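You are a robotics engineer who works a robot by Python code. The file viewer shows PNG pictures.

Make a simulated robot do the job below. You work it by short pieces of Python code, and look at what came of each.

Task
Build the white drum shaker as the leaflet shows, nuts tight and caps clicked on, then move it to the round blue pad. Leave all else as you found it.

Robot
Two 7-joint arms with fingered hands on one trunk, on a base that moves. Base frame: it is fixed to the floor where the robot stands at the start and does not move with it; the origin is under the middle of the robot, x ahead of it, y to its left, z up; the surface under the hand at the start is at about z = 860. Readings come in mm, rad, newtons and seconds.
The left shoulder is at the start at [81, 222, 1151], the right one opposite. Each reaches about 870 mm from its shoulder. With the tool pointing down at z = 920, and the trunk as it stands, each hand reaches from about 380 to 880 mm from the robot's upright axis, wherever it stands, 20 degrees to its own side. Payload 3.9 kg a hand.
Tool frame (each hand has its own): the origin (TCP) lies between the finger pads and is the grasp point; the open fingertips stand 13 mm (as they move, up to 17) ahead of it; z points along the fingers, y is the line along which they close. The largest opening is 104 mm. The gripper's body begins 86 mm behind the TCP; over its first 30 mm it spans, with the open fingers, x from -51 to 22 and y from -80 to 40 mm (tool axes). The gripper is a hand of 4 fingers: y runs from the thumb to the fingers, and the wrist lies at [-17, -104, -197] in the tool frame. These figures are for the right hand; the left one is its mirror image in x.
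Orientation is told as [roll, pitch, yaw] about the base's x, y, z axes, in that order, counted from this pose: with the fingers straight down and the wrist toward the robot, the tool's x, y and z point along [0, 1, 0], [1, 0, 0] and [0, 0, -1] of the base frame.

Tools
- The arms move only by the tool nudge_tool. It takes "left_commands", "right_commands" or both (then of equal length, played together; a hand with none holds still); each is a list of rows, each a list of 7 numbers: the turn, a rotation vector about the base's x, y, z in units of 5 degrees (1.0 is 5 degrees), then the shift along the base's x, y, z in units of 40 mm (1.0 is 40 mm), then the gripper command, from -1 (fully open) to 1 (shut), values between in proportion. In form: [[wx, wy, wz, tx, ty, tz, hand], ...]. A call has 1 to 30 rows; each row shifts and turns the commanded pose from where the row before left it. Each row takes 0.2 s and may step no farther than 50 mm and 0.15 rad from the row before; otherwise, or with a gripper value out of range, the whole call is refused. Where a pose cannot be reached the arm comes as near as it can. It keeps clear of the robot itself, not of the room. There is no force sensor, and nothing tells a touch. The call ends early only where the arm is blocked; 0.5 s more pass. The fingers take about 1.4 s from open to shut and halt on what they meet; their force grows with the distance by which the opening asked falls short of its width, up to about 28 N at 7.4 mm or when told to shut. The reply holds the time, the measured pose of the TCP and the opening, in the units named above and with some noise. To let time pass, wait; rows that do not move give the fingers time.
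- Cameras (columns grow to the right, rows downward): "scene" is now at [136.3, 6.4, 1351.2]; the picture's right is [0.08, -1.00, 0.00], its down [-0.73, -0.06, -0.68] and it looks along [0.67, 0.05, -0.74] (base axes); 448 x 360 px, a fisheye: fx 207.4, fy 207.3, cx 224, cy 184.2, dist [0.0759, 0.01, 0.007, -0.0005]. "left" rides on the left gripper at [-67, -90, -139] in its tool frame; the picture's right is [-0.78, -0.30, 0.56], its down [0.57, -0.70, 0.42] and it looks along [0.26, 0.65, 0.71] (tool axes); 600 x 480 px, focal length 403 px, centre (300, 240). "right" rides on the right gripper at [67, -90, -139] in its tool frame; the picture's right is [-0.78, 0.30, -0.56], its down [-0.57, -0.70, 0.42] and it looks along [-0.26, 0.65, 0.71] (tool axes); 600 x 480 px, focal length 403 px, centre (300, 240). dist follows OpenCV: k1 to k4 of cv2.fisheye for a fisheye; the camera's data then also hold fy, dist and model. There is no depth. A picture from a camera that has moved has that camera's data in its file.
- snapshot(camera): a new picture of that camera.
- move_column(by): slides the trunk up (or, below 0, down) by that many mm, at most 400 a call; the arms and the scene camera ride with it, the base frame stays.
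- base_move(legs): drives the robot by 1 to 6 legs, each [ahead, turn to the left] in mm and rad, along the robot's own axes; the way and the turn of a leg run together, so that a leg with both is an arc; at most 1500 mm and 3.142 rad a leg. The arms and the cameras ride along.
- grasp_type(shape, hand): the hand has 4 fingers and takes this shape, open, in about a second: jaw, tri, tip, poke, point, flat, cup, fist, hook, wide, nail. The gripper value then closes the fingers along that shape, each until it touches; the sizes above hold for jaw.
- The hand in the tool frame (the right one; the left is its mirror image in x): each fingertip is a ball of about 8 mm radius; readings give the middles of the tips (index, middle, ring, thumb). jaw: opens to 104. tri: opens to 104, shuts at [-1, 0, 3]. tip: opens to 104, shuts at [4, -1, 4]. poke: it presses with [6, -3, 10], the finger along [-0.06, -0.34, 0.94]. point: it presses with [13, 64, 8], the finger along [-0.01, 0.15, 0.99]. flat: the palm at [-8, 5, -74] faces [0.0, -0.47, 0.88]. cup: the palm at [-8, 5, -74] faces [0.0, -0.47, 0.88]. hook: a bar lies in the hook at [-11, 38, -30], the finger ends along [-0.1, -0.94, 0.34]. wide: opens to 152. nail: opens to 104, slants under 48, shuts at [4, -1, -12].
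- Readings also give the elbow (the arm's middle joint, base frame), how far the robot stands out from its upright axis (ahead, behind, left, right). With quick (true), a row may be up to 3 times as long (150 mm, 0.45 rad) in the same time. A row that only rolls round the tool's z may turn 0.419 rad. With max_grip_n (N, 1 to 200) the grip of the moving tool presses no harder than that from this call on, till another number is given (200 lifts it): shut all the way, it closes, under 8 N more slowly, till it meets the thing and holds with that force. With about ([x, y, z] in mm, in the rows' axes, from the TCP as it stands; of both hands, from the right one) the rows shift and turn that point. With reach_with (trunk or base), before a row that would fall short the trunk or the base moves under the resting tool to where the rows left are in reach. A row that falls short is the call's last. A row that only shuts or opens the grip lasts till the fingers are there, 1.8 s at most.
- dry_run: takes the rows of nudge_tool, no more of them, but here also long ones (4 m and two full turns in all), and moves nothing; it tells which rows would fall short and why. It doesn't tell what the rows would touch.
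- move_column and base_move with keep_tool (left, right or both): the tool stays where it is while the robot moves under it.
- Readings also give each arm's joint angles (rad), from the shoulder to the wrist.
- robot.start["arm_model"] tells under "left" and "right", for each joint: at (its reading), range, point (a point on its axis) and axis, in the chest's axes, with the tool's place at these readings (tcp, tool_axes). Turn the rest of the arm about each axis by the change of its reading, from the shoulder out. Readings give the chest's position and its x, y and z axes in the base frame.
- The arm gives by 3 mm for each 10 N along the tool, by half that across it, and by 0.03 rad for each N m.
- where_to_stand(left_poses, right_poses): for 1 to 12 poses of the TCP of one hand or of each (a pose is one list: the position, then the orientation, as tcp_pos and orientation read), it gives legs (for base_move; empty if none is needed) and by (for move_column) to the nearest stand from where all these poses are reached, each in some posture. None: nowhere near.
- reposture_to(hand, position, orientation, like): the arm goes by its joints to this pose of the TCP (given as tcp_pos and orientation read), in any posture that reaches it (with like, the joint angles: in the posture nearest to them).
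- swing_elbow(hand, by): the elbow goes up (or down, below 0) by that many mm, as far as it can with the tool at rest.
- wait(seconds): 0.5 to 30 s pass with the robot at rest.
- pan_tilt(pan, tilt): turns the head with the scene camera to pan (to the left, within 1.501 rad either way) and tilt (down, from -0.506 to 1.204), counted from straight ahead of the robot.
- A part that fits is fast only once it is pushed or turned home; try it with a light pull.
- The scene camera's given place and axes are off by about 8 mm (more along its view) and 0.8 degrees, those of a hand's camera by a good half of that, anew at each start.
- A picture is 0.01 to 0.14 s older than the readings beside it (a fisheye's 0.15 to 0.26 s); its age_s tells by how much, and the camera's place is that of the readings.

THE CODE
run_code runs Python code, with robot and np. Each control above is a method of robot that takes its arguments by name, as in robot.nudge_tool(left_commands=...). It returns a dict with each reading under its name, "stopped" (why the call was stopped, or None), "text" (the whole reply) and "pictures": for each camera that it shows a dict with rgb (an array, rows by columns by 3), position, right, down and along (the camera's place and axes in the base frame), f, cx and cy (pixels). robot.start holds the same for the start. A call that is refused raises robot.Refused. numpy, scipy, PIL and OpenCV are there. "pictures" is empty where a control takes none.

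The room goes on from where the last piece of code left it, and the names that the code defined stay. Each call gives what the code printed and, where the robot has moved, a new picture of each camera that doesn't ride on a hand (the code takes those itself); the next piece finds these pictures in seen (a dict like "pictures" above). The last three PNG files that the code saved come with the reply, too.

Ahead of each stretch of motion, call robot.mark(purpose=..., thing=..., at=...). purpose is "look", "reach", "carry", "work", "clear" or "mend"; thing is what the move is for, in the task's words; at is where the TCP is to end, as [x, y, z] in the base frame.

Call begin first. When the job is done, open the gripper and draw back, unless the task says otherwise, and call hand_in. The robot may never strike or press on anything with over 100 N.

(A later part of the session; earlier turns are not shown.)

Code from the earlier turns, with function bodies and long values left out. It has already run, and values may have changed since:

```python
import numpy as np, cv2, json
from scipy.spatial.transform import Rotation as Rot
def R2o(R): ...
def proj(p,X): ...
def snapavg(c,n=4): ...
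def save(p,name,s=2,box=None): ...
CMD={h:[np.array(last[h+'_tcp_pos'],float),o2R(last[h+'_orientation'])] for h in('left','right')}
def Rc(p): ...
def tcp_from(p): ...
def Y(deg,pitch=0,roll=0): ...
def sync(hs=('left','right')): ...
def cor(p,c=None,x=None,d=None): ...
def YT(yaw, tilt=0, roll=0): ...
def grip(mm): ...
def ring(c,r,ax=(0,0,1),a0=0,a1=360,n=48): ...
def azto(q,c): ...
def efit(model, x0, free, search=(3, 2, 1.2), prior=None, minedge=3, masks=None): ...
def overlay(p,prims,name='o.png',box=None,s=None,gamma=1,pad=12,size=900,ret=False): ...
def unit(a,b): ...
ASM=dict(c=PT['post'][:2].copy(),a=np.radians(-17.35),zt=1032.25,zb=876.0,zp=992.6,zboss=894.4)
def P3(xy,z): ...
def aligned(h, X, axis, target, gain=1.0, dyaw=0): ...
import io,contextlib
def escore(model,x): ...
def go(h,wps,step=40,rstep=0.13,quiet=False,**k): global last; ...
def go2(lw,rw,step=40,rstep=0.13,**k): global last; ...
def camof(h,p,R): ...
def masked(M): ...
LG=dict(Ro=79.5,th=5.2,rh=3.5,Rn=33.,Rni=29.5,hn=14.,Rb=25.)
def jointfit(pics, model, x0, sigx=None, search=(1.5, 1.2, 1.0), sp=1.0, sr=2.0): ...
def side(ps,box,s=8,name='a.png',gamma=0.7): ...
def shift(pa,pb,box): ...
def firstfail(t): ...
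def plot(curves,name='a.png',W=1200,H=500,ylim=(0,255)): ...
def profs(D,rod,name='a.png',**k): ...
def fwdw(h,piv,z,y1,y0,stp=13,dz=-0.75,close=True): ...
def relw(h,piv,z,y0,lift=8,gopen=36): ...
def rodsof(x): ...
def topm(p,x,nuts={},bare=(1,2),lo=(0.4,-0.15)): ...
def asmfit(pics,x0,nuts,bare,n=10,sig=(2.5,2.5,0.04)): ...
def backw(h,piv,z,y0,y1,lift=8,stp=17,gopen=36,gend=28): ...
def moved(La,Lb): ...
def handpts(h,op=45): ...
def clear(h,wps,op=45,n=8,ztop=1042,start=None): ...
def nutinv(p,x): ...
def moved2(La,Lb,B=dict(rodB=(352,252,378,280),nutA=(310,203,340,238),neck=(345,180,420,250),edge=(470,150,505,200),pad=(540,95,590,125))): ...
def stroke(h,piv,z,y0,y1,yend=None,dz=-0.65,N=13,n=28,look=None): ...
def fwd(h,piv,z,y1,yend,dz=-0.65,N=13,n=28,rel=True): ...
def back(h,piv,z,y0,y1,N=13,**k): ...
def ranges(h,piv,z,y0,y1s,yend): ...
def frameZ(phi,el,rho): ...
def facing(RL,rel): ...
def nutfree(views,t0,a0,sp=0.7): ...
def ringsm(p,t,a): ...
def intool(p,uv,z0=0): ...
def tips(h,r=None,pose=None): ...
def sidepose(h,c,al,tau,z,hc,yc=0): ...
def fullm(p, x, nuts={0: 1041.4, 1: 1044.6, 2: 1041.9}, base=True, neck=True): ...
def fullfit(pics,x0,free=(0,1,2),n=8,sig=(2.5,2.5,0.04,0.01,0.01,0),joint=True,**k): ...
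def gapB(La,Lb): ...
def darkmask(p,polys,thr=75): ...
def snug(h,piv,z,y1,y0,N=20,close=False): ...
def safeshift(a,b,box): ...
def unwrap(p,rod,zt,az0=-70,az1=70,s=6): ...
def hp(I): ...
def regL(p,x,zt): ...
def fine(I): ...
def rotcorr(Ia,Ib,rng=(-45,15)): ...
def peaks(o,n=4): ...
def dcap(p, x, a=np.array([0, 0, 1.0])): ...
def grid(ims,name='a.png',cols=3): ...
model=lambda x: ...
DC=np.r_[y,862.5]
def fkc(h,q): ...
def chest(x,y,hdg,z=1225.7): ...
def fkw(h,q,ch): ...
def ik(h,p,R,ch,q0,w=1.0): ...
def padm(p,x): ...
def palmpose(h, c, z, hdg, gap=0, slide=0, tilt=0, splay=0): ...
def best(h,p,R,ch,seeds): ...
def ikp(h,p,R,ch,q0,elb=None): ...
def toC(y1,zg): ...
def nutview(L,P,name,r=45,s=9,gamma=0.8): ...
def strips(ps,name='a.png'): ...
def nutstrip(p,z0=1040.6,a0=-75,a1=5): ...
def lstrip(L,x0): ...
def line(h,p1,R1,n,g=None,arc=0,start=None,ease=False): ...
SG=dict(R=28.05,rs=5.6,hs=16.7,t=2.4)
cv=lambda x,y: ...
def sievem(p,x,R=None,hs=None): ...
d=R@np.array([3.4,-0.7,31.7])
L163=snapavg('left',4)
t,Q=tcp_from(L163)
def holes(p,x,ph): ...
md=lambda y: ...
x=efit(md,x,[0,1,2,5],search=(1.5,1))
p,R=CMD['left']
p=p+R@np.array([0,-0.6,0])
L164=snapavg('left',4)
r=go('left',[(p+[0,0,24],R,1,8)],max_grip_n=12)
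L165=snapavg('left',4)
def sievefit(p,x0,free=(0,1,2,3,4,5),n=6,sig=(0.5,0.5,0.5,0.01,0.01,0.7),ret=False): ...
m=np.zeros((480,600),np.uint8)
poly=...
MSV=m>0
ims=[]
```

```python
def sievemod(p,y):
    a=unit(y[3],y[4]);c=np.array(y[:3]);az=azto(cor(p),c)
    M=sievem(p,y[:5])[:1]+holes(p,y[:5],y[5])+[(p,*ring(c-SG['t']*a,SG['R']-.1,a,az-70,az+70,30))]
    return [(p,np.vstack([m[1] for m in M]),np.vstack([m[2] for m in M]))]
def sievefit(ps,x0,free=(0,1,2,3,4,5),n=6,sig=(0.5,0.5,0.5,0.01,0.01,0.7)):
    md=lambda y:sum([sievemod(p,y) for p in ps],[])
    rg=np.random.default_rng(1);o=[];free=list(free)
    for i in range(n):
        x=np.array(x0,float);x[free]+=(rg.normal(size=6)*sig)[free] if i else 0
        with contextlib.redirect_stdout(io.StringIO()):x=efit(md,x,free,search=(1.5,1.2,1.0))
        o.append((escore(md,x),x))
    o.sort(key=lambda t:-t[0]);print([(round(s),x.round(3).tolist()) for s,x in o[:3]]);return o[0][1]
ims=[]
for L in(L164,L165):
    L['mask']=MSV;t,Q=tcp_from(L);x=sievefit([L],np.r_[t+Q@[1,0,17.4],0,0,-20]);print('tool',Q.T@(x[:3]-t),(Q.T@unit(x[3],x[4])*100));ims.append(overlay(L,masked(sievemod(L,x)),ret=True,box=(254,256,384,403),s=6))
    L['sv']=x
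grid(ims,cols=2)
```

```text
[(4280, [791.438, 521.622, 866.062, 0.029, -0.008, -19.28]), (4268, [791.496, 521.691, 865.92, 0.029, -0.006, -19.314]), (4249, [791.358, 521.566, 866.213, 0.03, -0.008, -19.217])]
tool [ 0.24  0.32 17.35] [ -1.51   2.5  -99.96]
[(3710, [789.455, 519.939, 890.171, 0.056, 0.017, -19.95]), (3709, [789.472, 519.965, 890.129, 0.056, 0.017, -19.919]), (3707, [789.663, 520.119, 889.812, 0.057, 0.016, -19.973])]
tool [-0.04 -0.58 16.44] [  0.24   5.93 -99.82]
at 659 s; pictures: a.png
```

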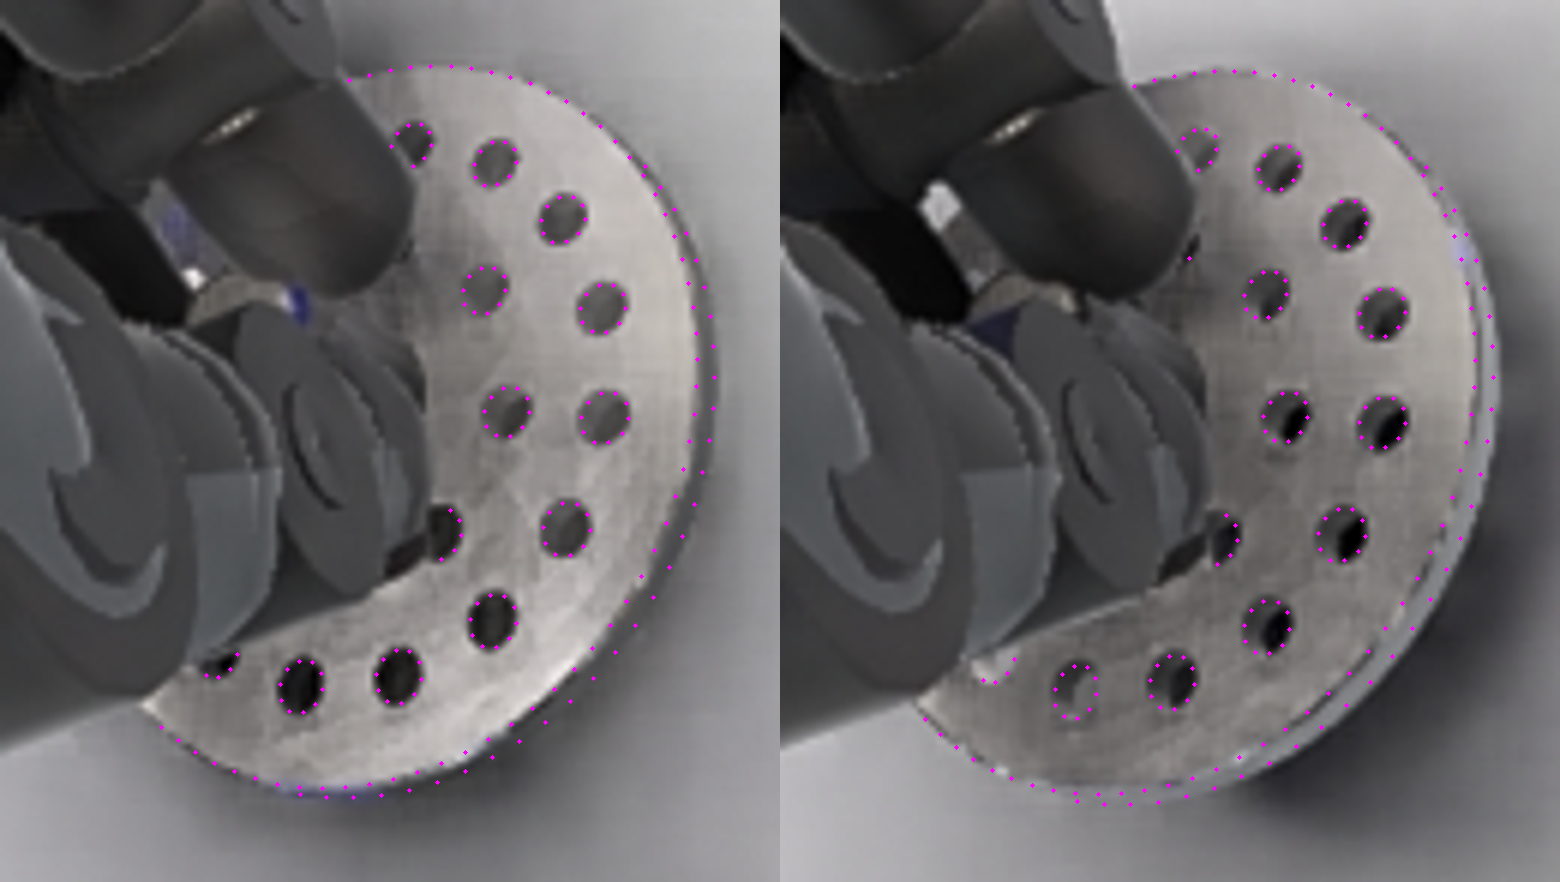

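```python
p,R=CMD['left']
r=go('left',[(p+[-25,-20,90],R,1,35)],max_grip_n=12)
last=robot.base_move(legs=[[-168,-0.25]]);print(last['text'])
sync();print(CMD)
L166=snapavg('left',4);R166=snapavg('right',4);S166=snapavg('scene',5)
save(L166,'a.png',s=1.5);save(R166,'b.png',s=1.5)
```

```text
left pos [765.3 500.4 996.5] ori [0.0, -0.003, 0.268] open 0.9 err [-1.13 -1.61  0.1 ] rerr 0.007
time_s: 662.2
left_tcp_pos: [700.1, 343.4, 996.4]
left_orientation: [-0.001, -0.002, 0.02]
left_opening: 0.0
left_shape: tri
left_fingertips: [[-7.3, 8.7, 3.6], [10.4, 7.7, 5.3], [29.6, -5.0, -63.7], [-0.2, -9.9, 3.6]]
left_joint angles: [0.428, 1.108, -0.548, 1.567, 0.789, -0.93, 0.668]
left_elbow: [256.8, 448.8, 1211.6]
right_tcp_pos: [317.0, 46.3, 1078.9]
right_orientation: [0.003, 0.001, 2.252]
right_opening: 44.1
right_shape: tri
right_fingertips: [[9.5, 30.1, 2.7], [-10.6, 30.3, 4.2], [-30.2, -6.4, -54.3], [0.2, -30.2, 1.9]]
right_joint angles: [1.246, 0.716, -1.223, 2.192, 1.85, -1.136, -0.798]
right_elbow: [304.2, -362.6, 1291.1]
trunk travel left (down, up): [-780.0, 160.0]
robot x, y, heading: [3.5, 16.1, -0.15]
stands out: [690.0, 244.0, 539.0, 387.0]
chest position: [-0.7, 15.3, 1328.1]
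chest axes: [[0.9889, -0.1484, -0.0001], [0.1484, 0.9889, -0.0001], [0.0001, 0.0001, 1.0]]
head pan, tilt: [0.077, 0.829]
{'left': [array([700.18, 343.61, 995.6 ]), array([[-0.02,  1.  , -0.  ],
       [ 1.  ,  0.02,  0.  ],
       [ 0.  , -0.  , -1.  ]])], 'right': [array([ 317.03,   47.14, 1081.02]), array([[-0.78, -0.63, -0.  ],
       [-0.63,  0.78, -0.  ],
       [ 0.  , -0.  , -1.  ]])]}
at 662 s; pictures: scene, a.png, b.png
```

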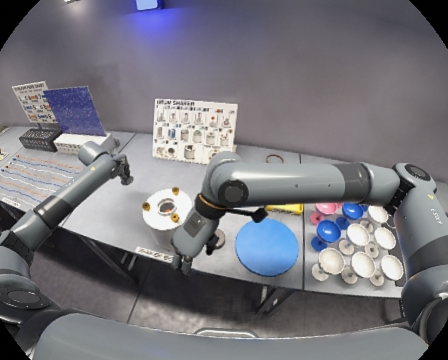

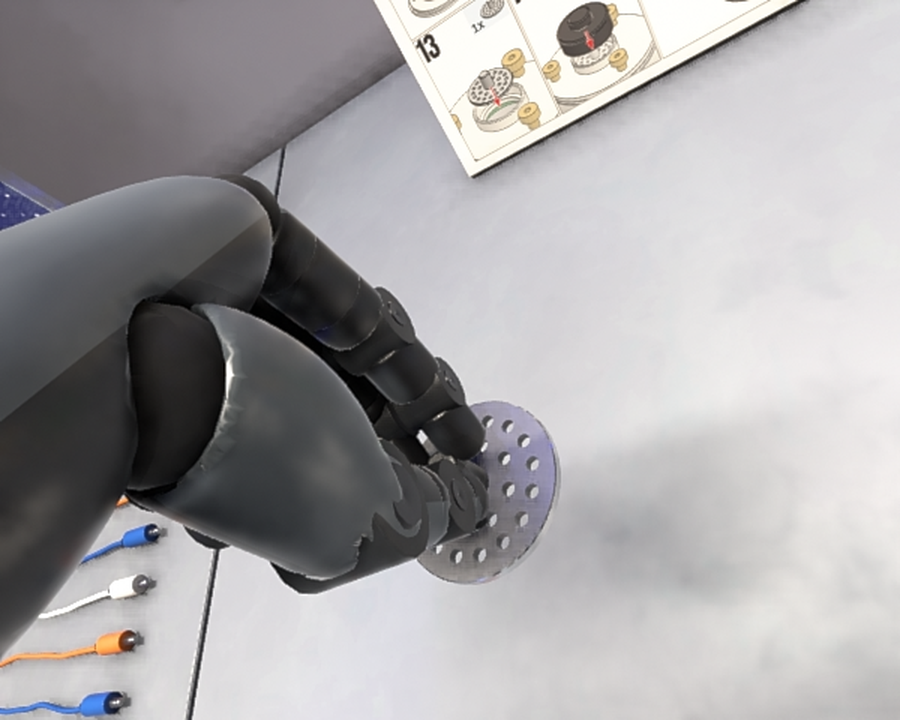

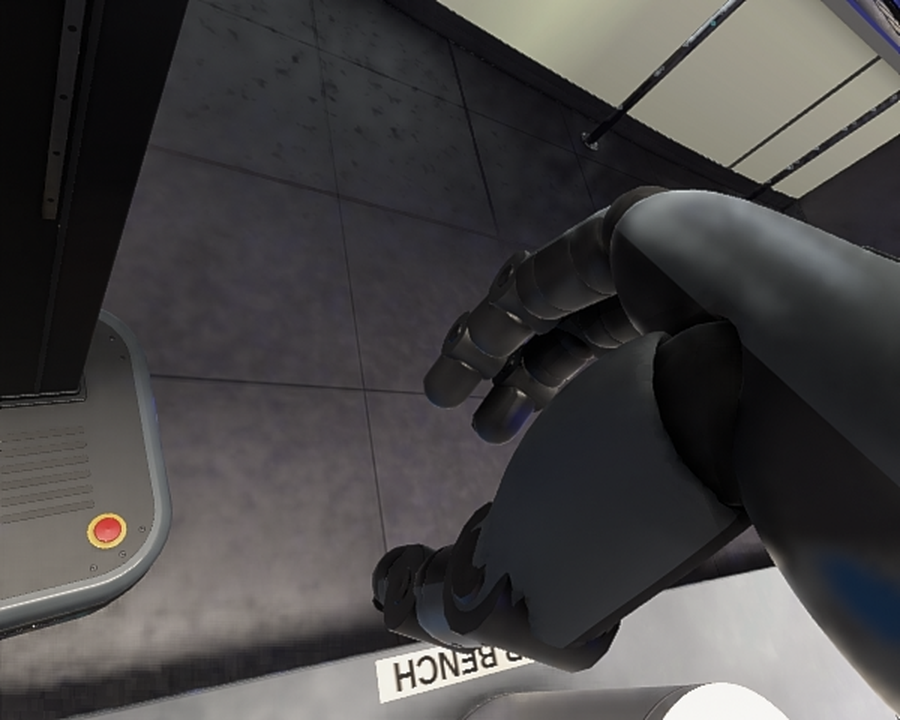

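```python
L166['mask']=MSV;t,Q=tcp_from(L166);x=sievefit([L166],np.r_[t+Q@[0,-0.5,16.6],(Q@[0,0.059,-1])[:2],-20-14.3]);svt=Q.T@(x[:3]-t);sva=Q.T@unit(x[3],x[4]);print('tool',svt,sva*100)
overlay(L166,masked(sievemod(L166,x)),'a.png',box=(254,256,384,403),s=6)
neck=P3(ASM['c'],1035)
for yw in(20,35,50,65):
    for z in(980,1010,1040):
        R=Y(yw);p=P3(DC[:2],z);cm=camof('right',p,R);d=cm['position']-neck
        print(yw,z,proj(cm,neck[None])[0].round(),round(np.linalg.norm(d)),'az',round(np.degrees(np.arctan2(d[1],d[0]))),'el',round(np.degrees(np.arcsin(d[2]/np.linalg.norm(d)))),clear('right',[(p,R)],n=1,start=(p,R)),clear('right',[(P3(DC[:2],897),R)],n=1,start=(p,R)))
```

```text
[(3950, [699.268, 342.991, 979.207, 0.053, 0.019, -35.452]), (3935, [699.305, 343.014, 979.175, 0.052, 0.017, -35.303]), (3929, [699.279, 343.005, 979.253, 0.052, 0.014, -35.34])]
tool [-0.61 -0.92 16.4 ] [  1.83   5.3  -99.84]
a.png (254, 256, 384, 403) 6
20 980 [198. -79.] 206 az -141 el 24 [32] [32]
20 1010 [173. -12.] 219 az -141 el 31 [35] [32]
20 1040 [153.  40.] 236 az -141 el 37 [40] [32]
35 980 [279. -44.] 226 az -136 el 21 [23] [23]
35 1010 [248.  11.] 238 az -136 el 28 [27] [23]
35 1040 [224.  55.] 254 az -136 el 34 [33] [23]
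50 980 [345.  -4.] 243 az -130 el 20 [18] [18]
50 1010 [312.  42.] 255 az -130 el 26 [23] [18]
50 1040 [284.  79.] 269 az -130 el 32 [30] [18]
65 980 [402.  40.] 257 az -124 el 19 [17] [17]
65 1010 [366.  79.] 268 az -124 el 25 [22] [17]
65 1040 [336. 111.] 282 az -124 el 30 [29] [17]
at 662 s; pictures: a.png
```

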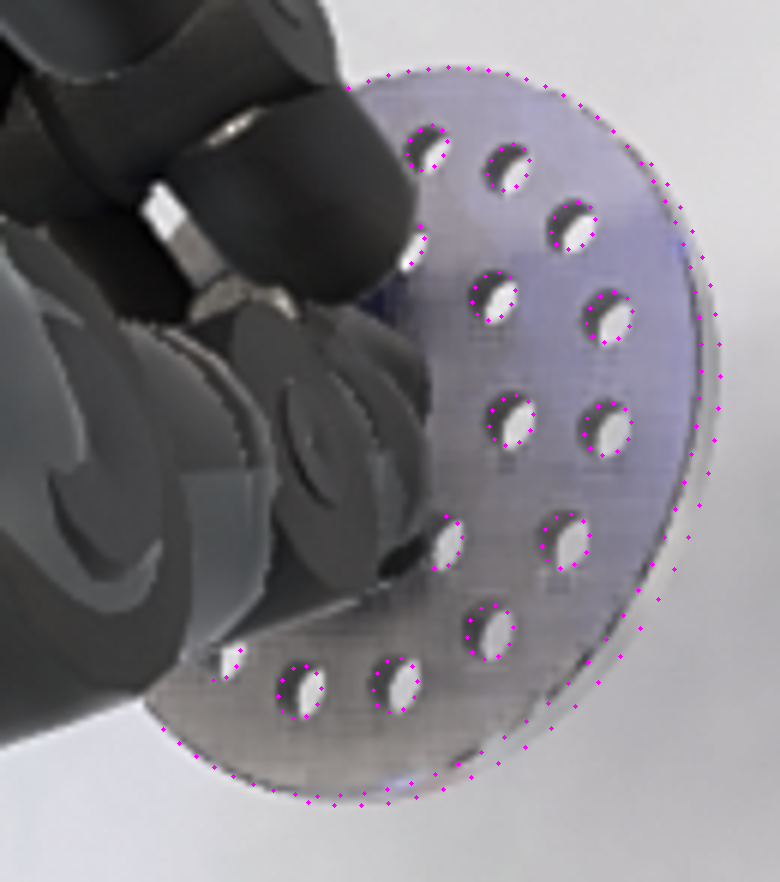

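```python
def heldpose(Xt,at,target,R0_):
    # pose near R0_ that puts tool point Xt at target with tool axis at upright
    a=R0_@at;D=Rot.from_rotvec(np.cross(a,[0,0,1.])).as_matrix();R=D@R0_;return np.array(target)-R@Xt,R
pN,RN=heldpose(svt,sva,P3(ASM['c'],1033+2.4+6),Y(-58));print(pN,np.degrees(R2o(RN)))
lw=line('left',pN+[0,0,24],RN,11,1,arc=30)+[(pN+[0,0,10],RN,1),(pN,RN,1)]
pV=P3(DC[:2],1015)+[-6,-16,0];RV=Y(50)
rw=line('right',pV,RV,11,grip(46),arc=15)
print(go2(lw,rw,dry=True,rstep=0.145,step=45))
print(clear('left',lw,op=10,n=1),clear('right',rw,n=1))
def handgap(lw,rw,ol=10,or_=46):
    PL=handpts('left',ol);PR=handpts('right',or_);o=[]
    for i in range(max(len(lw),len(rw))):
        a=lw[min(i,len(lw)-1)];b=rw[min(i,len(rw)-1)];A=a[0]+PL[:,:3]@a[1].T;B=b[0]+PR[:,:3]@b[1].T
        o.append(round((np.linalg.norm(A[:,None]-B[None],axis=2)-PL[:,3][:,None]-PR[:,3][None]).min()))
    return o
print(handgap(lw,rw));print(proj(camof('right',pV,RV),neck[None]))
print([round(w[0][2]-19-1042) for w in lw],[round(np.linalg.norm(w[0][:2]-ASM['c'])) for w in lw])
```

```text
[ 521.39  155.02 1057.83] [  1.05  -3.04 -58.03]
every row is in reach
left fingertips at the last pose, as now bent (base frame): [[520.0, 144.0, 1055.0], [534.0, 155.0, 1054.0], [541.0, 178.0, 1122.0], [516.0, 164.0, 1055.0]]
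right fingertips at the last pose, as now bent (base frame): [[484.0, 19.0, 1010.0], [500.0, 5.0, 1009.0], [491.0, -35.0, 1067.0], [452.0, -34.0, 1011.0]]
[92, 100, 92, 73, 52, 34, 25, 27, 29, 29, 28, 14, 4] [128, 113, 99, 86, 74, 65, 56, 48, 44, 39, 40]
[259, 224, 195, 173, 159, 155, 155, 148, 134, 109, 87, 84, 82]
[[307.13  31.24]]
[-49, -33, -19, -7, 3, 11, 17, 20, 21, 21, 21, 7, -3] [237, 213, 189, 166, 142, 118, 95, 71, 48, 24, 0, 0, 0]
at 662 s; pictures: scene
```

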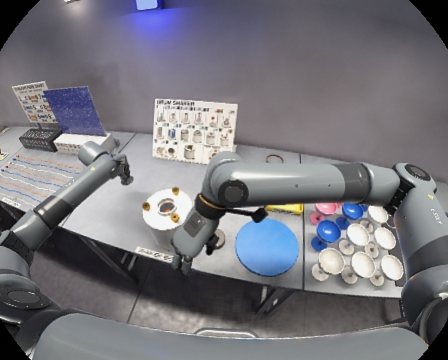

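```python
pV=P3(DC[:2],1022)+[2,-4,0];RV=YT(50,9);print(proj(camof('right',pV,RV),neck[None]))
rw=line('right',pV,RV,11,grip(46),arc=15);print(clear('right',rw,n=1),handgap(lw,rw))
assert firstfail(go2(lw,rw,dry=True,rstep=0.145,step=45)) is None
robot.mark(purpose='carry',thing='sieve',at=P3(ASM['c'],1041).tolist())
r=go2(lw,rw,rstep=0.145,step=45,max_grip_n=12);print(r['left_fingertips'])
L167=snapavg('left',6);R167=snapavg('right',6);S167=snapavg('scene',4)
save(L167,'a.png',s=2);save(R167,'b.png',s=2)
```

```text
[[276.16  78.6 ]]
[127, 112, 97, 83, 70, 59, 50, 43, 41, 34, 31] [258, 223, 195, 174, 162, 158, 158, 151, 129, 102, 79, 76, 76]
left pos [ 522.2  154.8 1057.2] ori [0.022, -0.056, -1.014] open 0.0 err [ 0.81 -0.22 -0.63] rerr 0.005
right pos [ 478.7    2.  1020.3] ori [0.003, -0.159, 0.873] open 46.0 err [-2.1  -0.38 -1.7 ] rerr 0.004
[[-6.6, 8.1, 3.7], [10.4, 7.7, 5.3], [29.6, -5.0, -63.7], [-0.2, -9.9, 3.6]]
at 665 s; pictures: scene, a.png, b.png
```

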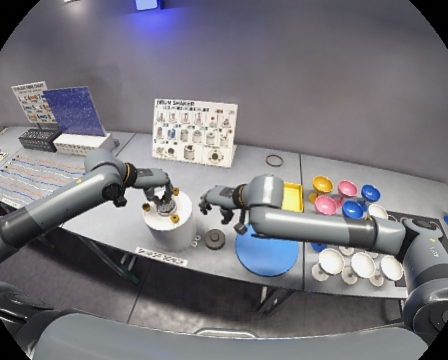

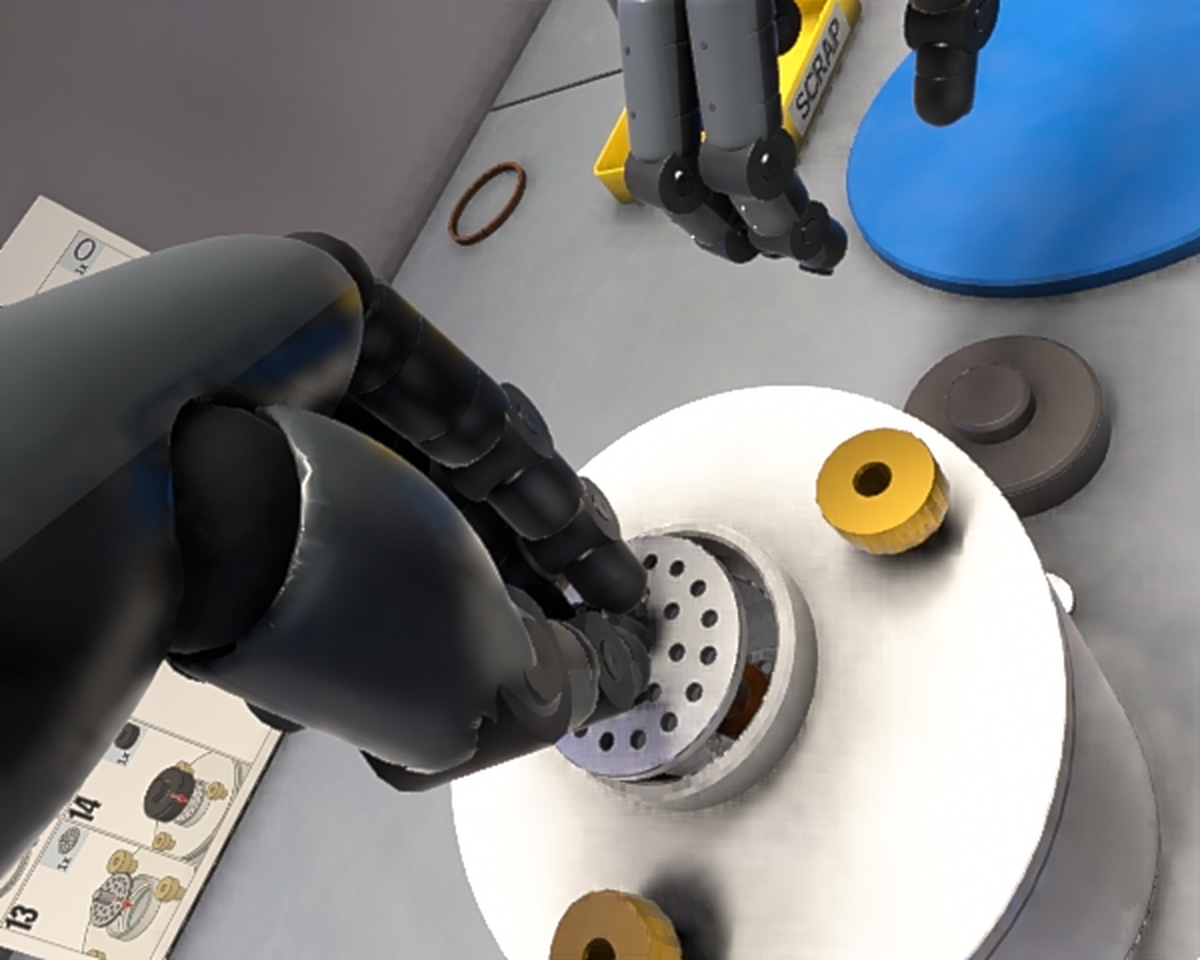

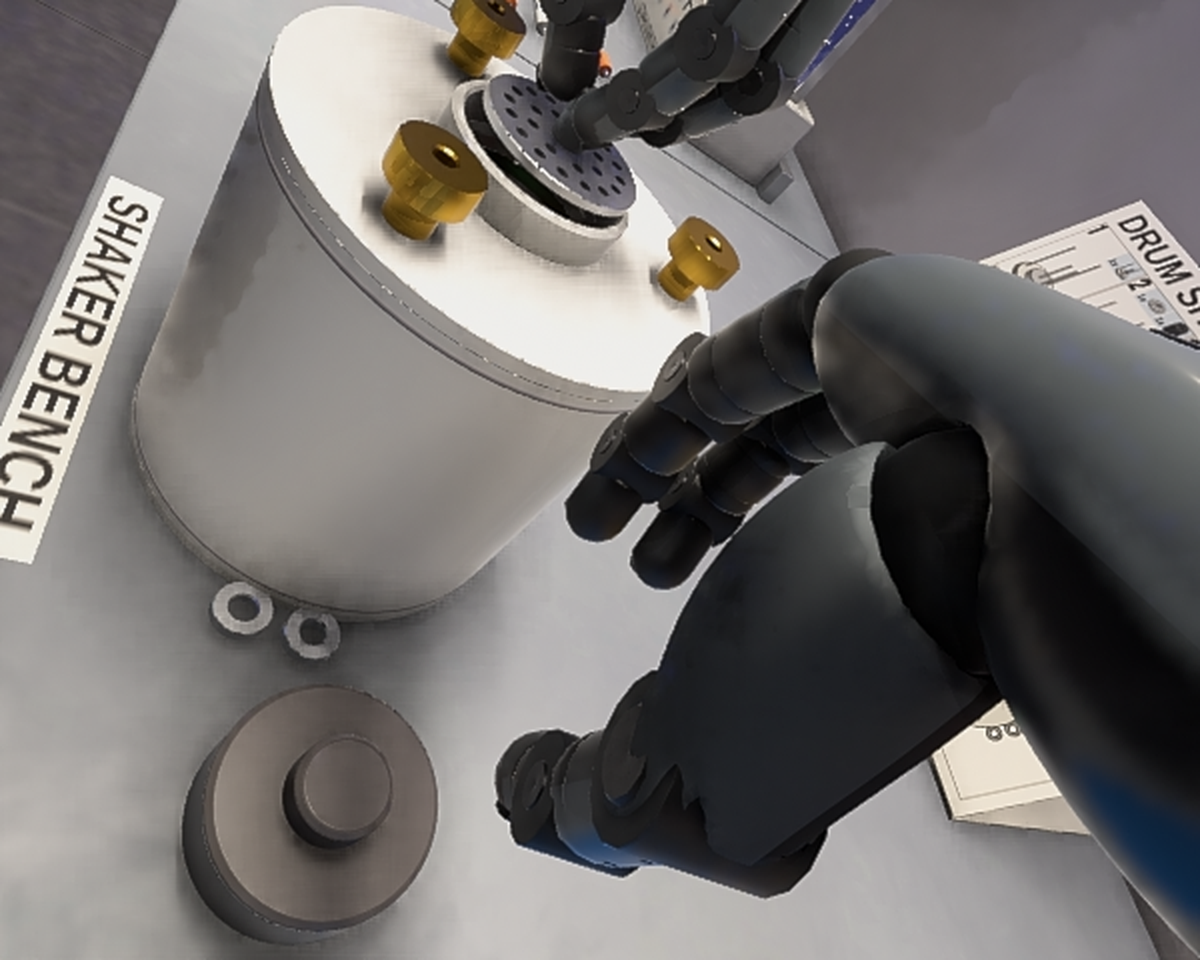

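```python
NZ={0:1041.3,1:1041.6,2:1041.3}
print(LG)
y6=fullfit([S167,L167,R167],np.r_[ASM['c'],ASM['a'],0,0,0],nuts=NZ,n=3,sig=(1,1,0.01,0,0,0))
def neckm(p,x,zt=1033):
    q=cor(p);c=P3(x[:2],zt);az=azto(q,c)
    return [(p,*ring(c,LG['Rn']-.2,n=70)),(p,*ring(c,28.7,n=70)),(p,*ring(P3(x[:2],1020),LG['Rn'],a0=az-75,a1=az+75,n=30))]
L167['mask']=MSV
t,Q=tcp_from(L167);t=t+Rc(L167)@L167['dp'][:3];x0=np.r_[t+Q@svt,(Q@sva)[:2],-35.4-59.2]
xs=sievefit([L167],x0);print(xs)
ims=[overlay(p,sievemod(p,xs)+neckm(p,y6),ret=True,size=800) for p in(L167,R167)];grid(ims,cols=2)
```

```text
{'Ro': 79.5, 'th': 5.2, 'rh': np.float64(3.398558197679699), 'Rn': np.float64(32.7238336645128), 'Rni': np.float64(28.569383703021956), 'hn': np.float64(12.783025714728751), 'Rb': np.float64(23.74032844262778)}
[(21135, [520.044, 154.376, -0.48, 0.0, 0.0, 0.0]), (21134, [520.045, 154.379, -0.48, 0.0, 0.0, 0.0]), (20546, [520.335, 154.421, -0.483, 0.0, 0.0, 0.0])]
  joint n 994 inl 719 [[-0.6, -0.2, 0.1, 0.5, -1.5, 0.5], [0.1, -1.2, 0.1, -2.5, -0.4, 1.7], [-1.5, 0.7, 1.6, 0.4, 1.0, 0.5]]
[519.93 153.81] [-27.37   0.     0.  ] 0.0 [array([574.99, 125.3 ]), array([517.09, 215.74]), array([467.72, 120.37])]
[(4802, [522.234, 154.892, 1041.233, 0.006, -0.006, -95.332]), (4801, [522.191, 154.91, 1041.286, 0.008, -0.006, -95.356]), (4801, [522.208, 154.902, 1041.267, 0.007, -0.005, -95.38])]
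[ 522.23  154.89 1041.23    0.01   -0.01  -95.33]
at 665 s; pictures: a.png
```

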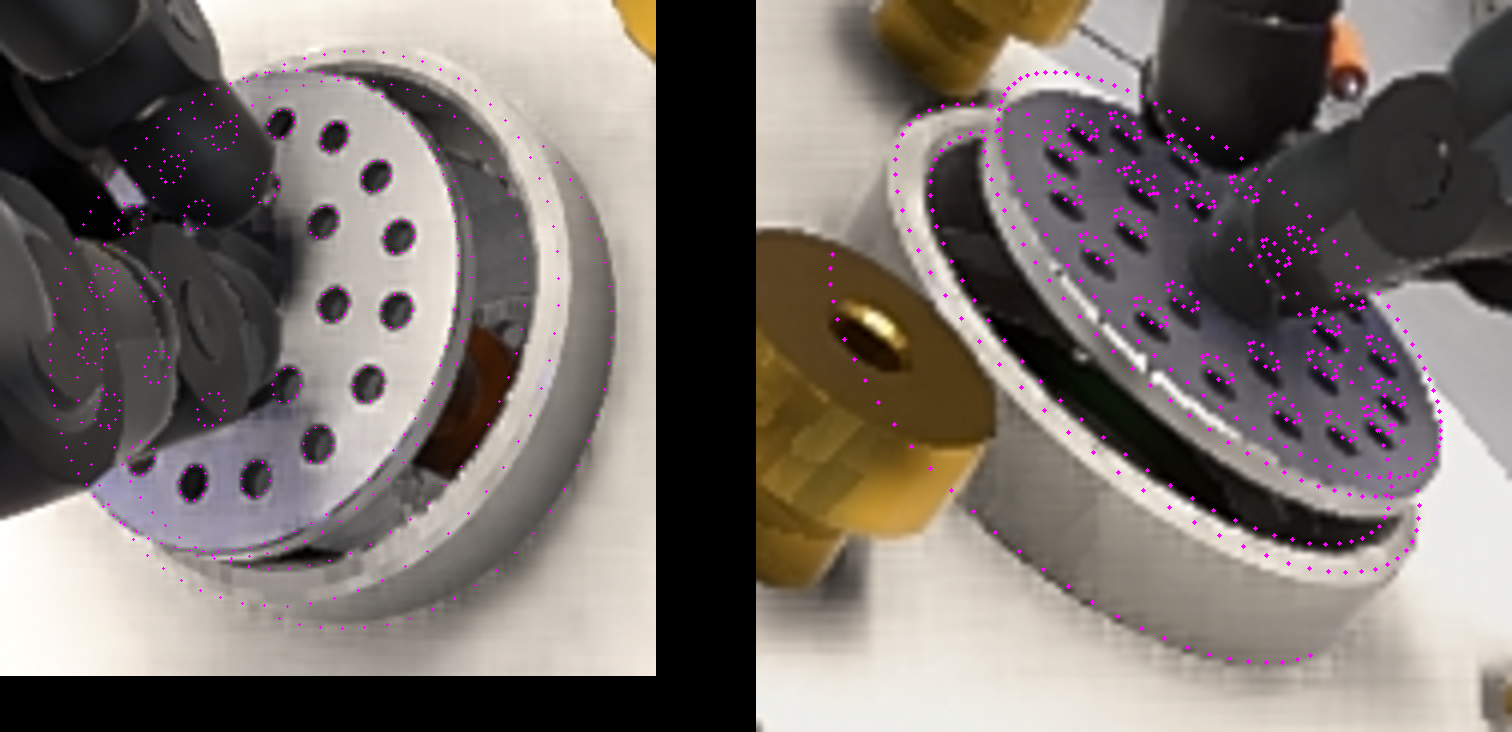

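```python
def neckm(p,x,Ro=32.55,Ri=28.7):
    q=cor(p);c=np.array(x[:3]);az=azto(q,c);f=(az+95,az+265) 
    return [(p,*ring(c,Ro,a0=az-115,a1=az+115,n=60)),(p,*ring(c,Ri,a0=az-125,a1=az+125,n=60)),(p,*ring(c-[0,0,x[3]],32.75,a0=az-75,a1=az+75,n=30))]
def multi(md,x0,free,sig,n=8,search=(2.5,1.5,1.0)):
    rg=np.random.default_rng(2);o=[];free=list(free)
    for i in range(n):
        x=np.array(x0,float);x[free]+=(rg.normal(size=len(x))*sig)[free] if i else 0
        with contextlib.redirect_stdout(io.StringIO()):x=efit(md,x,free,search=search)
        o.append((escore(md,x),x))
    o.sort(key=lambda t:-t[0]);print([(round(s),x.round(3).tolist()) for s,x in o[:3]]);return o[0][1]
xn=multi(lambda x:neckm(L167,x,x[4],x[5])+neckm(R167,x,x[4],x[5]),[519.9,153.8,1032.4,12.4,32.55,28.7],range(6),[0.4,0.4,0.4,0.3,0.1,0.1])
d=xs[:3]-cor(L167)['position'];d/=np.linalg.norm(d)
x1=xs.copy();x1[:3]+=d*1.5
xs2=sievefit([L167,R167],x1,sig=(0.3,0.3,0.3,0.005,0.005,0.3),n=8)
ims=[overlay(p,sievemod(p,xs2)+neckm(p,xn,xn[4],xn[5]),ret=True,size=800) for p in(L167,R167)];grid(ims,cols=2);print(xs2[:3]-xn[:3])
```

```text
[(5606, [519.443, 152.895, 1032.42, 12.524, 32.957, 28.904]), (5606, [519.445, 152.895, 1032.423, 12.526, 32.961, 28.903]), (5606, [519.446, 152.897, 1032.417, 12.52, 32.959, 28.912])]
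[(11902, [523.124, 154.38, 1039.89, 0.008, 0.001, -95.62]), (11901, [523.123, 154.379, 1039.891, 0.008, 0.001, -95.619]), (11901, [523.123, 154.379, 1039.892, 0.008, 0.001, -95.61])]
[3.68 1.48 7.47]
at 665 s; pictures: a.png
```

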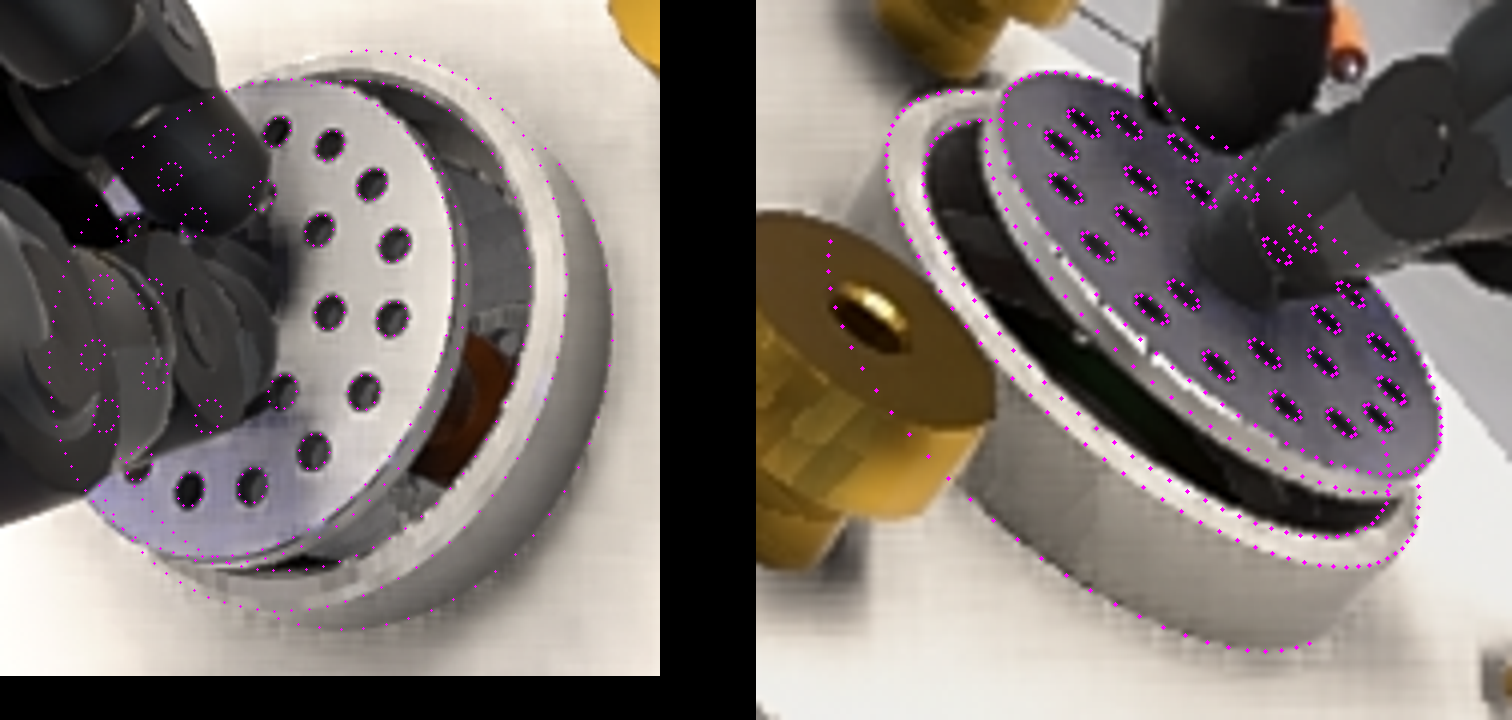

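```python
p1,R1=aligned('left',xs2[:3],unit(xs2[3],xs2[4]),xn[:3]+[0,0,4.2],gain=0.8)
r=go('left',[(p1,R1,1)],max_grip_n=12)
def measure_sv(xprev,xnprev,dp):
    L=snapavg('left',6);R=snapavg('right',6);L['mask']=MSV;R['dp']=R167['dp'].copy()
    # the right camera has not moved: keep its pose; put the left one on the neck
    for k in('position','right','down','along'):R[k]=R167[k]
    def md(p,y):return neckm(p,xnprev,xnprev[4],xnprev[5])+fullm(p,y6,nuts=NZ,base=False,neck=False)
    L['dp']=L167['dp'].copy()
    jointfit([L],md,np.zeros(1),sigx=np.ones(1),search=(4,2.5,1.5,1.0),sp=2.0,sr=3.0)
    xn_=multi(lambda x:neckm(L,x,x[4],x[5])+neckm(R,x,x[4],x[5]),xnprev,range(3),[0.3,0.3,0.3,0,0,0],n=4,search=(1.5,1.0))
    x=xprev.copy();x[:3]+=dp;x=sievefit([L,R],x,sig=(0.6,0.6,0.6,0.005,0.005,0.3),n=10)
    grid([overlay(p,sievemod(p,x)+neckm(p,xn_,xn_[4],xn_[5]),ret=True,size=800) for p in(L,R)],cols=2);print('offset',x[:3]-xn_[:3],x[3:5]*100)
    return L,R,x,xn_
L168,R168,xs3,xn3=measure_sv(xs2,xn,xn[:3]+[0,0,4.2]-xs2[:3])
```

```text
left pos [ 517.5  154.4 1055.1] ori [0.022, -0.056, -1.014] open 0.0 err [-0.1   0.88  0.55] rerr 0.002
  joint n 299 inl 231 [[0.3, 0.2, 0.5, -5.1, -1.6, 2.2]]
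[(5391, [519.48, 152.831, 1032.369, 12.524, 32.957, 28.904]), (5390, [519.479, 152.829, 1032.364, 12.524, 32.957, 28.904]), (5390, [519.482, 152.829, 1032.365, 12.524, 32.957, 28.904])]
[(11424, [519.503, 152.93, 1037.028, 0.007, 0.001, -95.658]), (11423, [519.505, 152.93, 1037.025, 0.007, 0.001, -95.665]), (11423, [519.503, 152.931, 1037.026, 0.007, 0.001, -95.654])]
offset [0.02 0.1  4.66] [0.66 0.13]
at 666 s; pictures: scene, a.png
```

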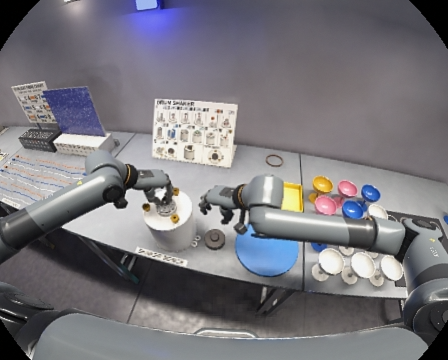

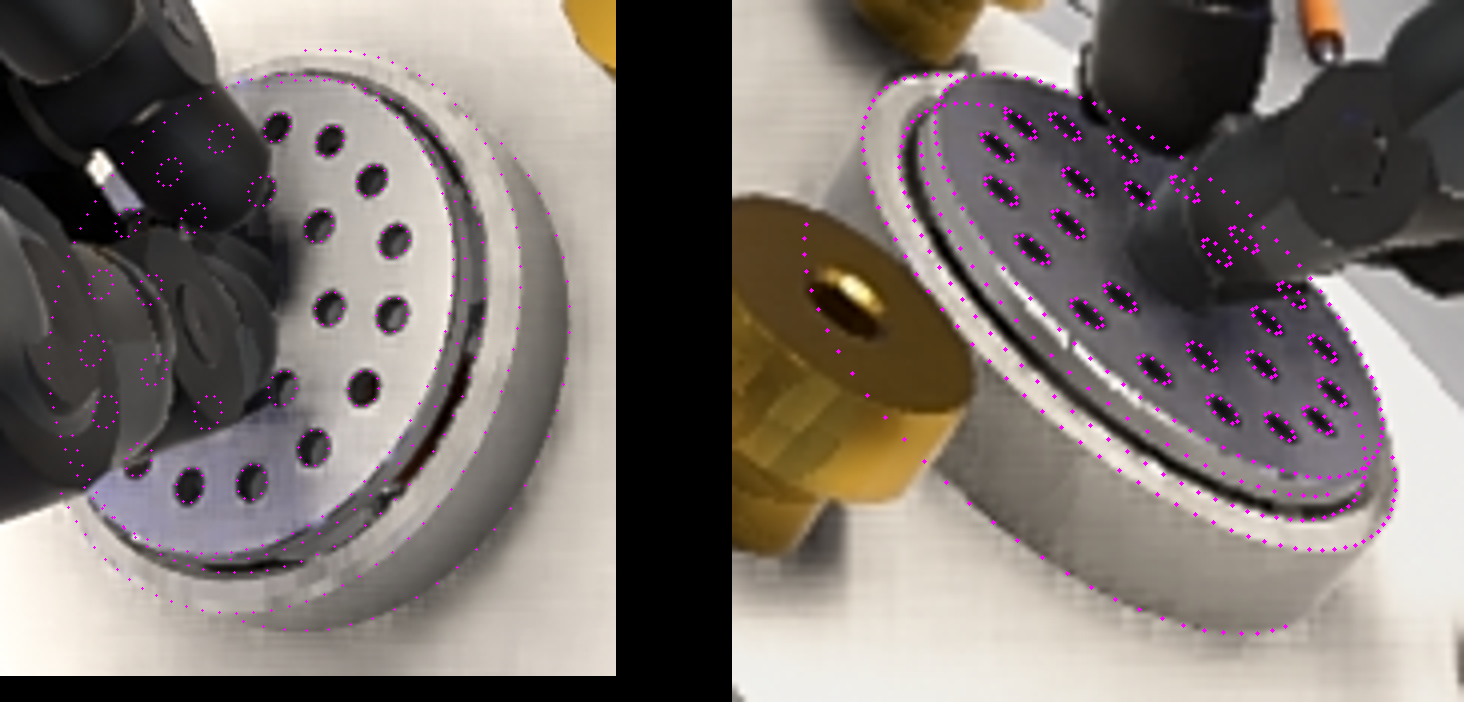

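```python
p,R=CMD['left']
r=go('left',[(p+[0,0,-12.5],R,1,2.5)],max_grip_n=12);print(r['left_fingertips'])
L169,R169,xs4,xn4=measure_sv(xs3,xn3,np.array([0,0,-12.5]))
t,Q=tcp_from(L169);print(Q.T@(xs4[:3]-t-Rc(L169)@L169['dp'][:3]));side([L168,L169],(254,256,420,420),s=5,name='b.png',gamma=0.8)
```

```text
left pos [ 517.2  154.3 1042. ] ori [0.022, -0.056, -1.014] open 0.1 err [-0.4   0.78 -0.05] rerr 0.002
[[-6.6, 8.1, 3.7], [10.7, 6.5, 3.7], [29.6, -5.0, -63.7], [-0.2, -9.9, 3.6]]
  joint n 291 inl 223 [[0.5, -1.1, -0.7, -5.4, -2.4, 4.0]]
[(5329, [519.532, 152.819, 1032.366, 12.524, 32.957, 28.904]), (5329, [519.535, 152.822, 1032.36, 12.524, 32.957, 28.904]), (5329, [519.532, 152.819, 1032.364, 12.524, 32.957, 28.904])]
[(8554, [519.413, 153.446, 1024.256, 0.004, 0.002, -95.799]), (8552, [519.414, 153.444, 1024.256, 0.004, 0.002, -95.809]), (8548, [519.417, 153.444, 1024.254, 0.003, 0.002, -95.789])]
offset [-0.12  0.63 -8.11] [0.35 0.21]
[ 1.36 -0.02 18.59]
at 667 s; pictures: scene, a.png, b.png
```

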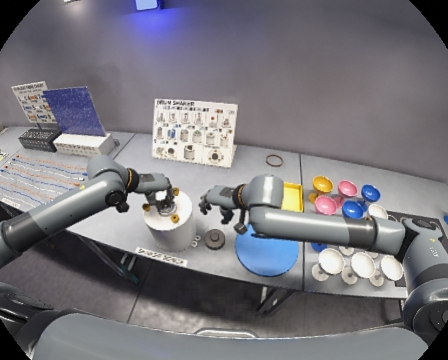

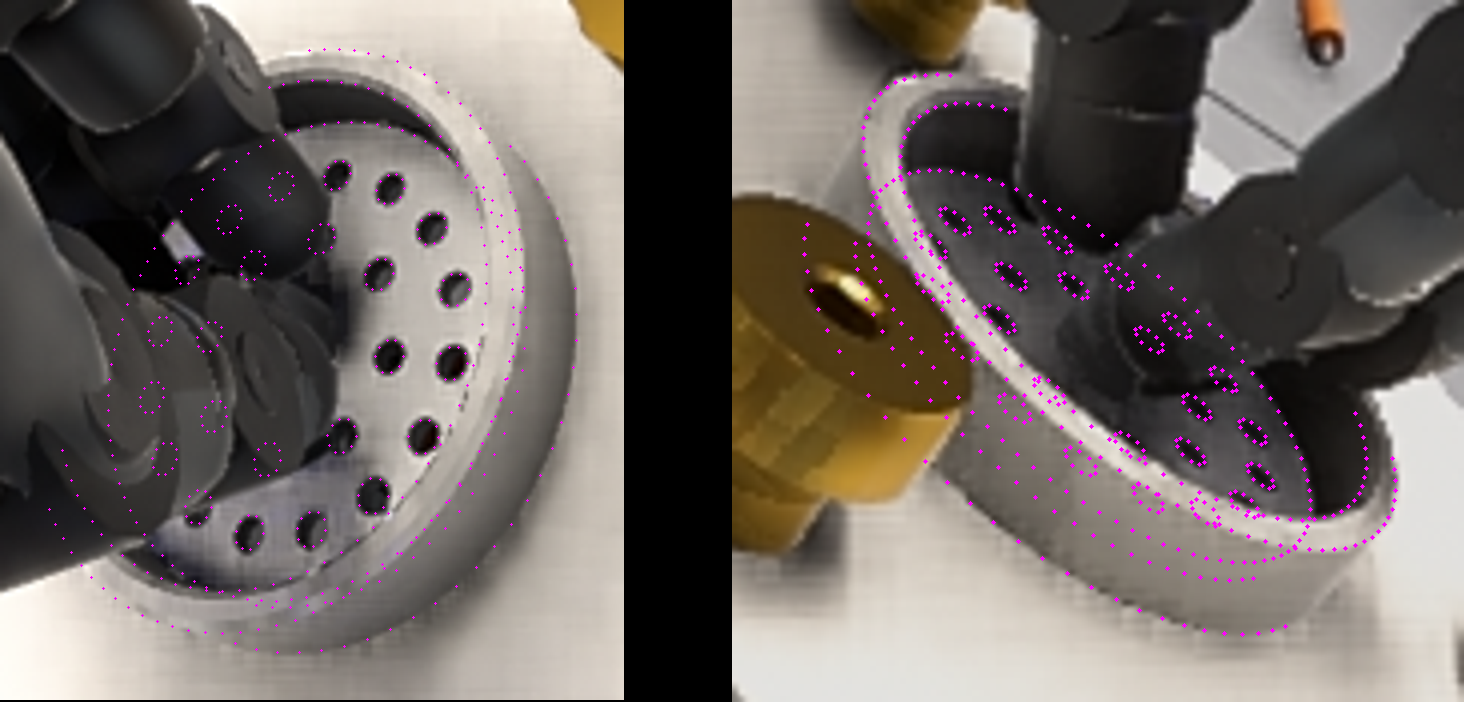

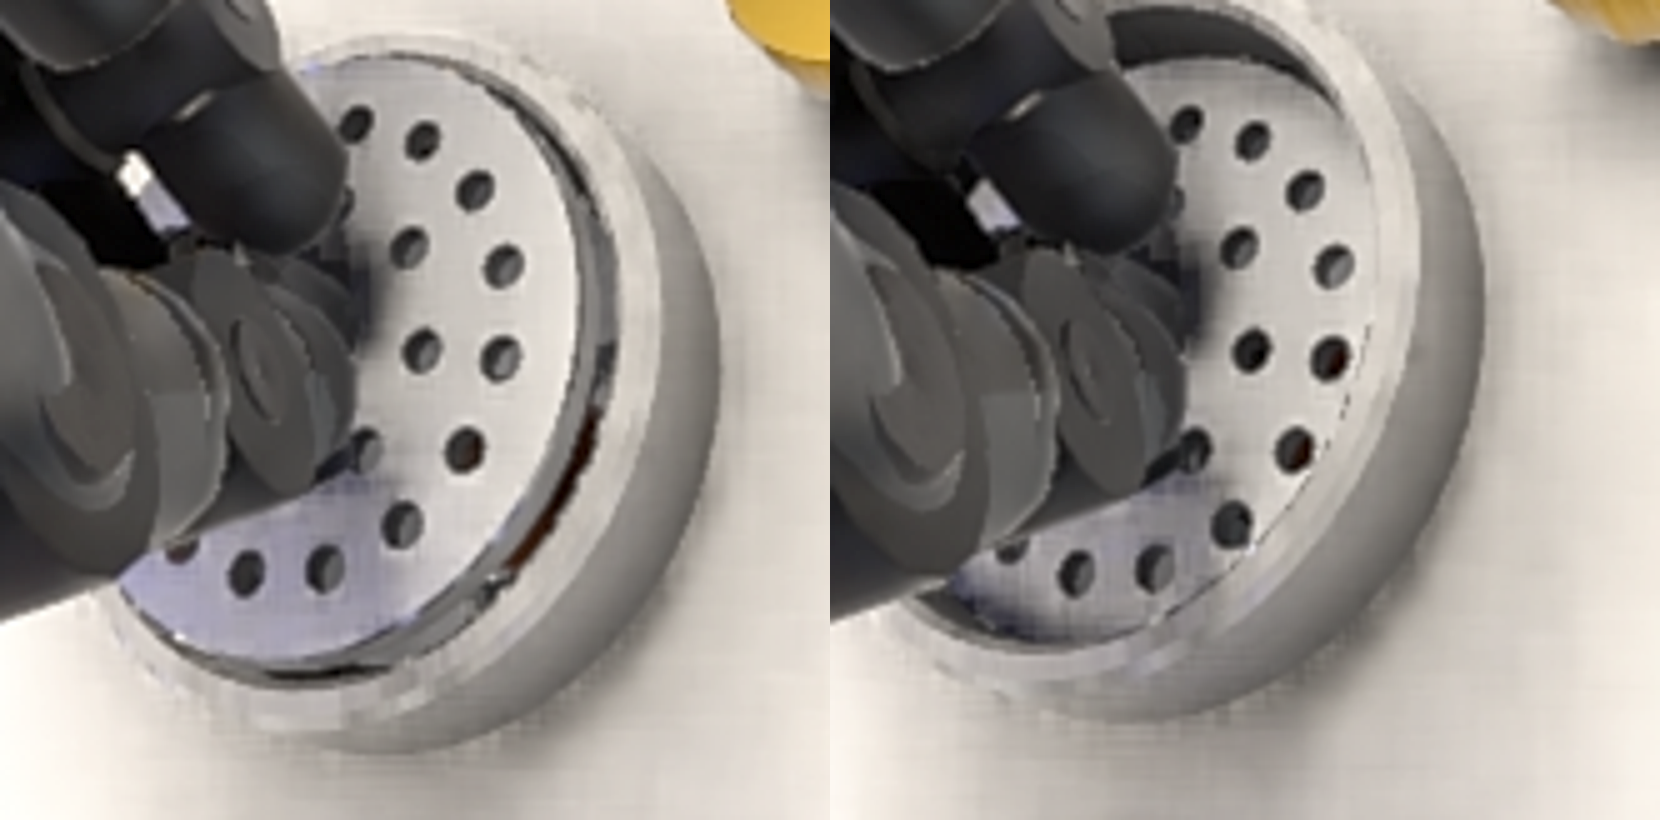

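```python
p,R=CMD['left']
r=go('left',[(p+[0,-0.3,-2.5],R,1,1.3)],max_grip_n=12);print(r['left_fingertips'])
L170,R170,xs5,xn5=measure_sv(xs4,xn4,np.array([0,-0.3,-1.5]))
side([L169,L170],(254,256,420,420),s=5,name='b.png',gamma=0.8)
```

```text
left pos [ 517.6  153.5 1040.7] ori [0.022, -0.056, -1.014] open 0.5 err [0.   0.28 1.15] rerr 0.002
[[-6.6, 8.1, 3.7], [10.7, 6.5, 3.7], [29.6, -5.0, -63.7], [-0.2, -9.9, 3.6]]
  joint n 287 inl 226 [[1.6, -0.0, 0.2, -5.3, -3.5, 2.5]]
[(5403, [519.552, 152.77, 1032.318, 12.524, 32.957, 28.904]), (5403, [519.55, 152.772, 1032.319, 12.524, 32.957, 28.904]), (5403, [519.55, 152.774, 1032.324, 12.524, 32.957, 28.904])]
[(7905, [519.55, 152.383, 1022.634, -0.01, 0.0, -94.916]), (7904, [519.551, 152.39, 1022.637, -0.01, 0.0, -94.897]), (7902, [519.561, 152.378, 1022.625, -0.011, -0.0, -94.908])]
offset [-0.   -0.39 -9.68] [-1.03  0.03]
at 668 s; pictures: scene, a.png, b.png
```

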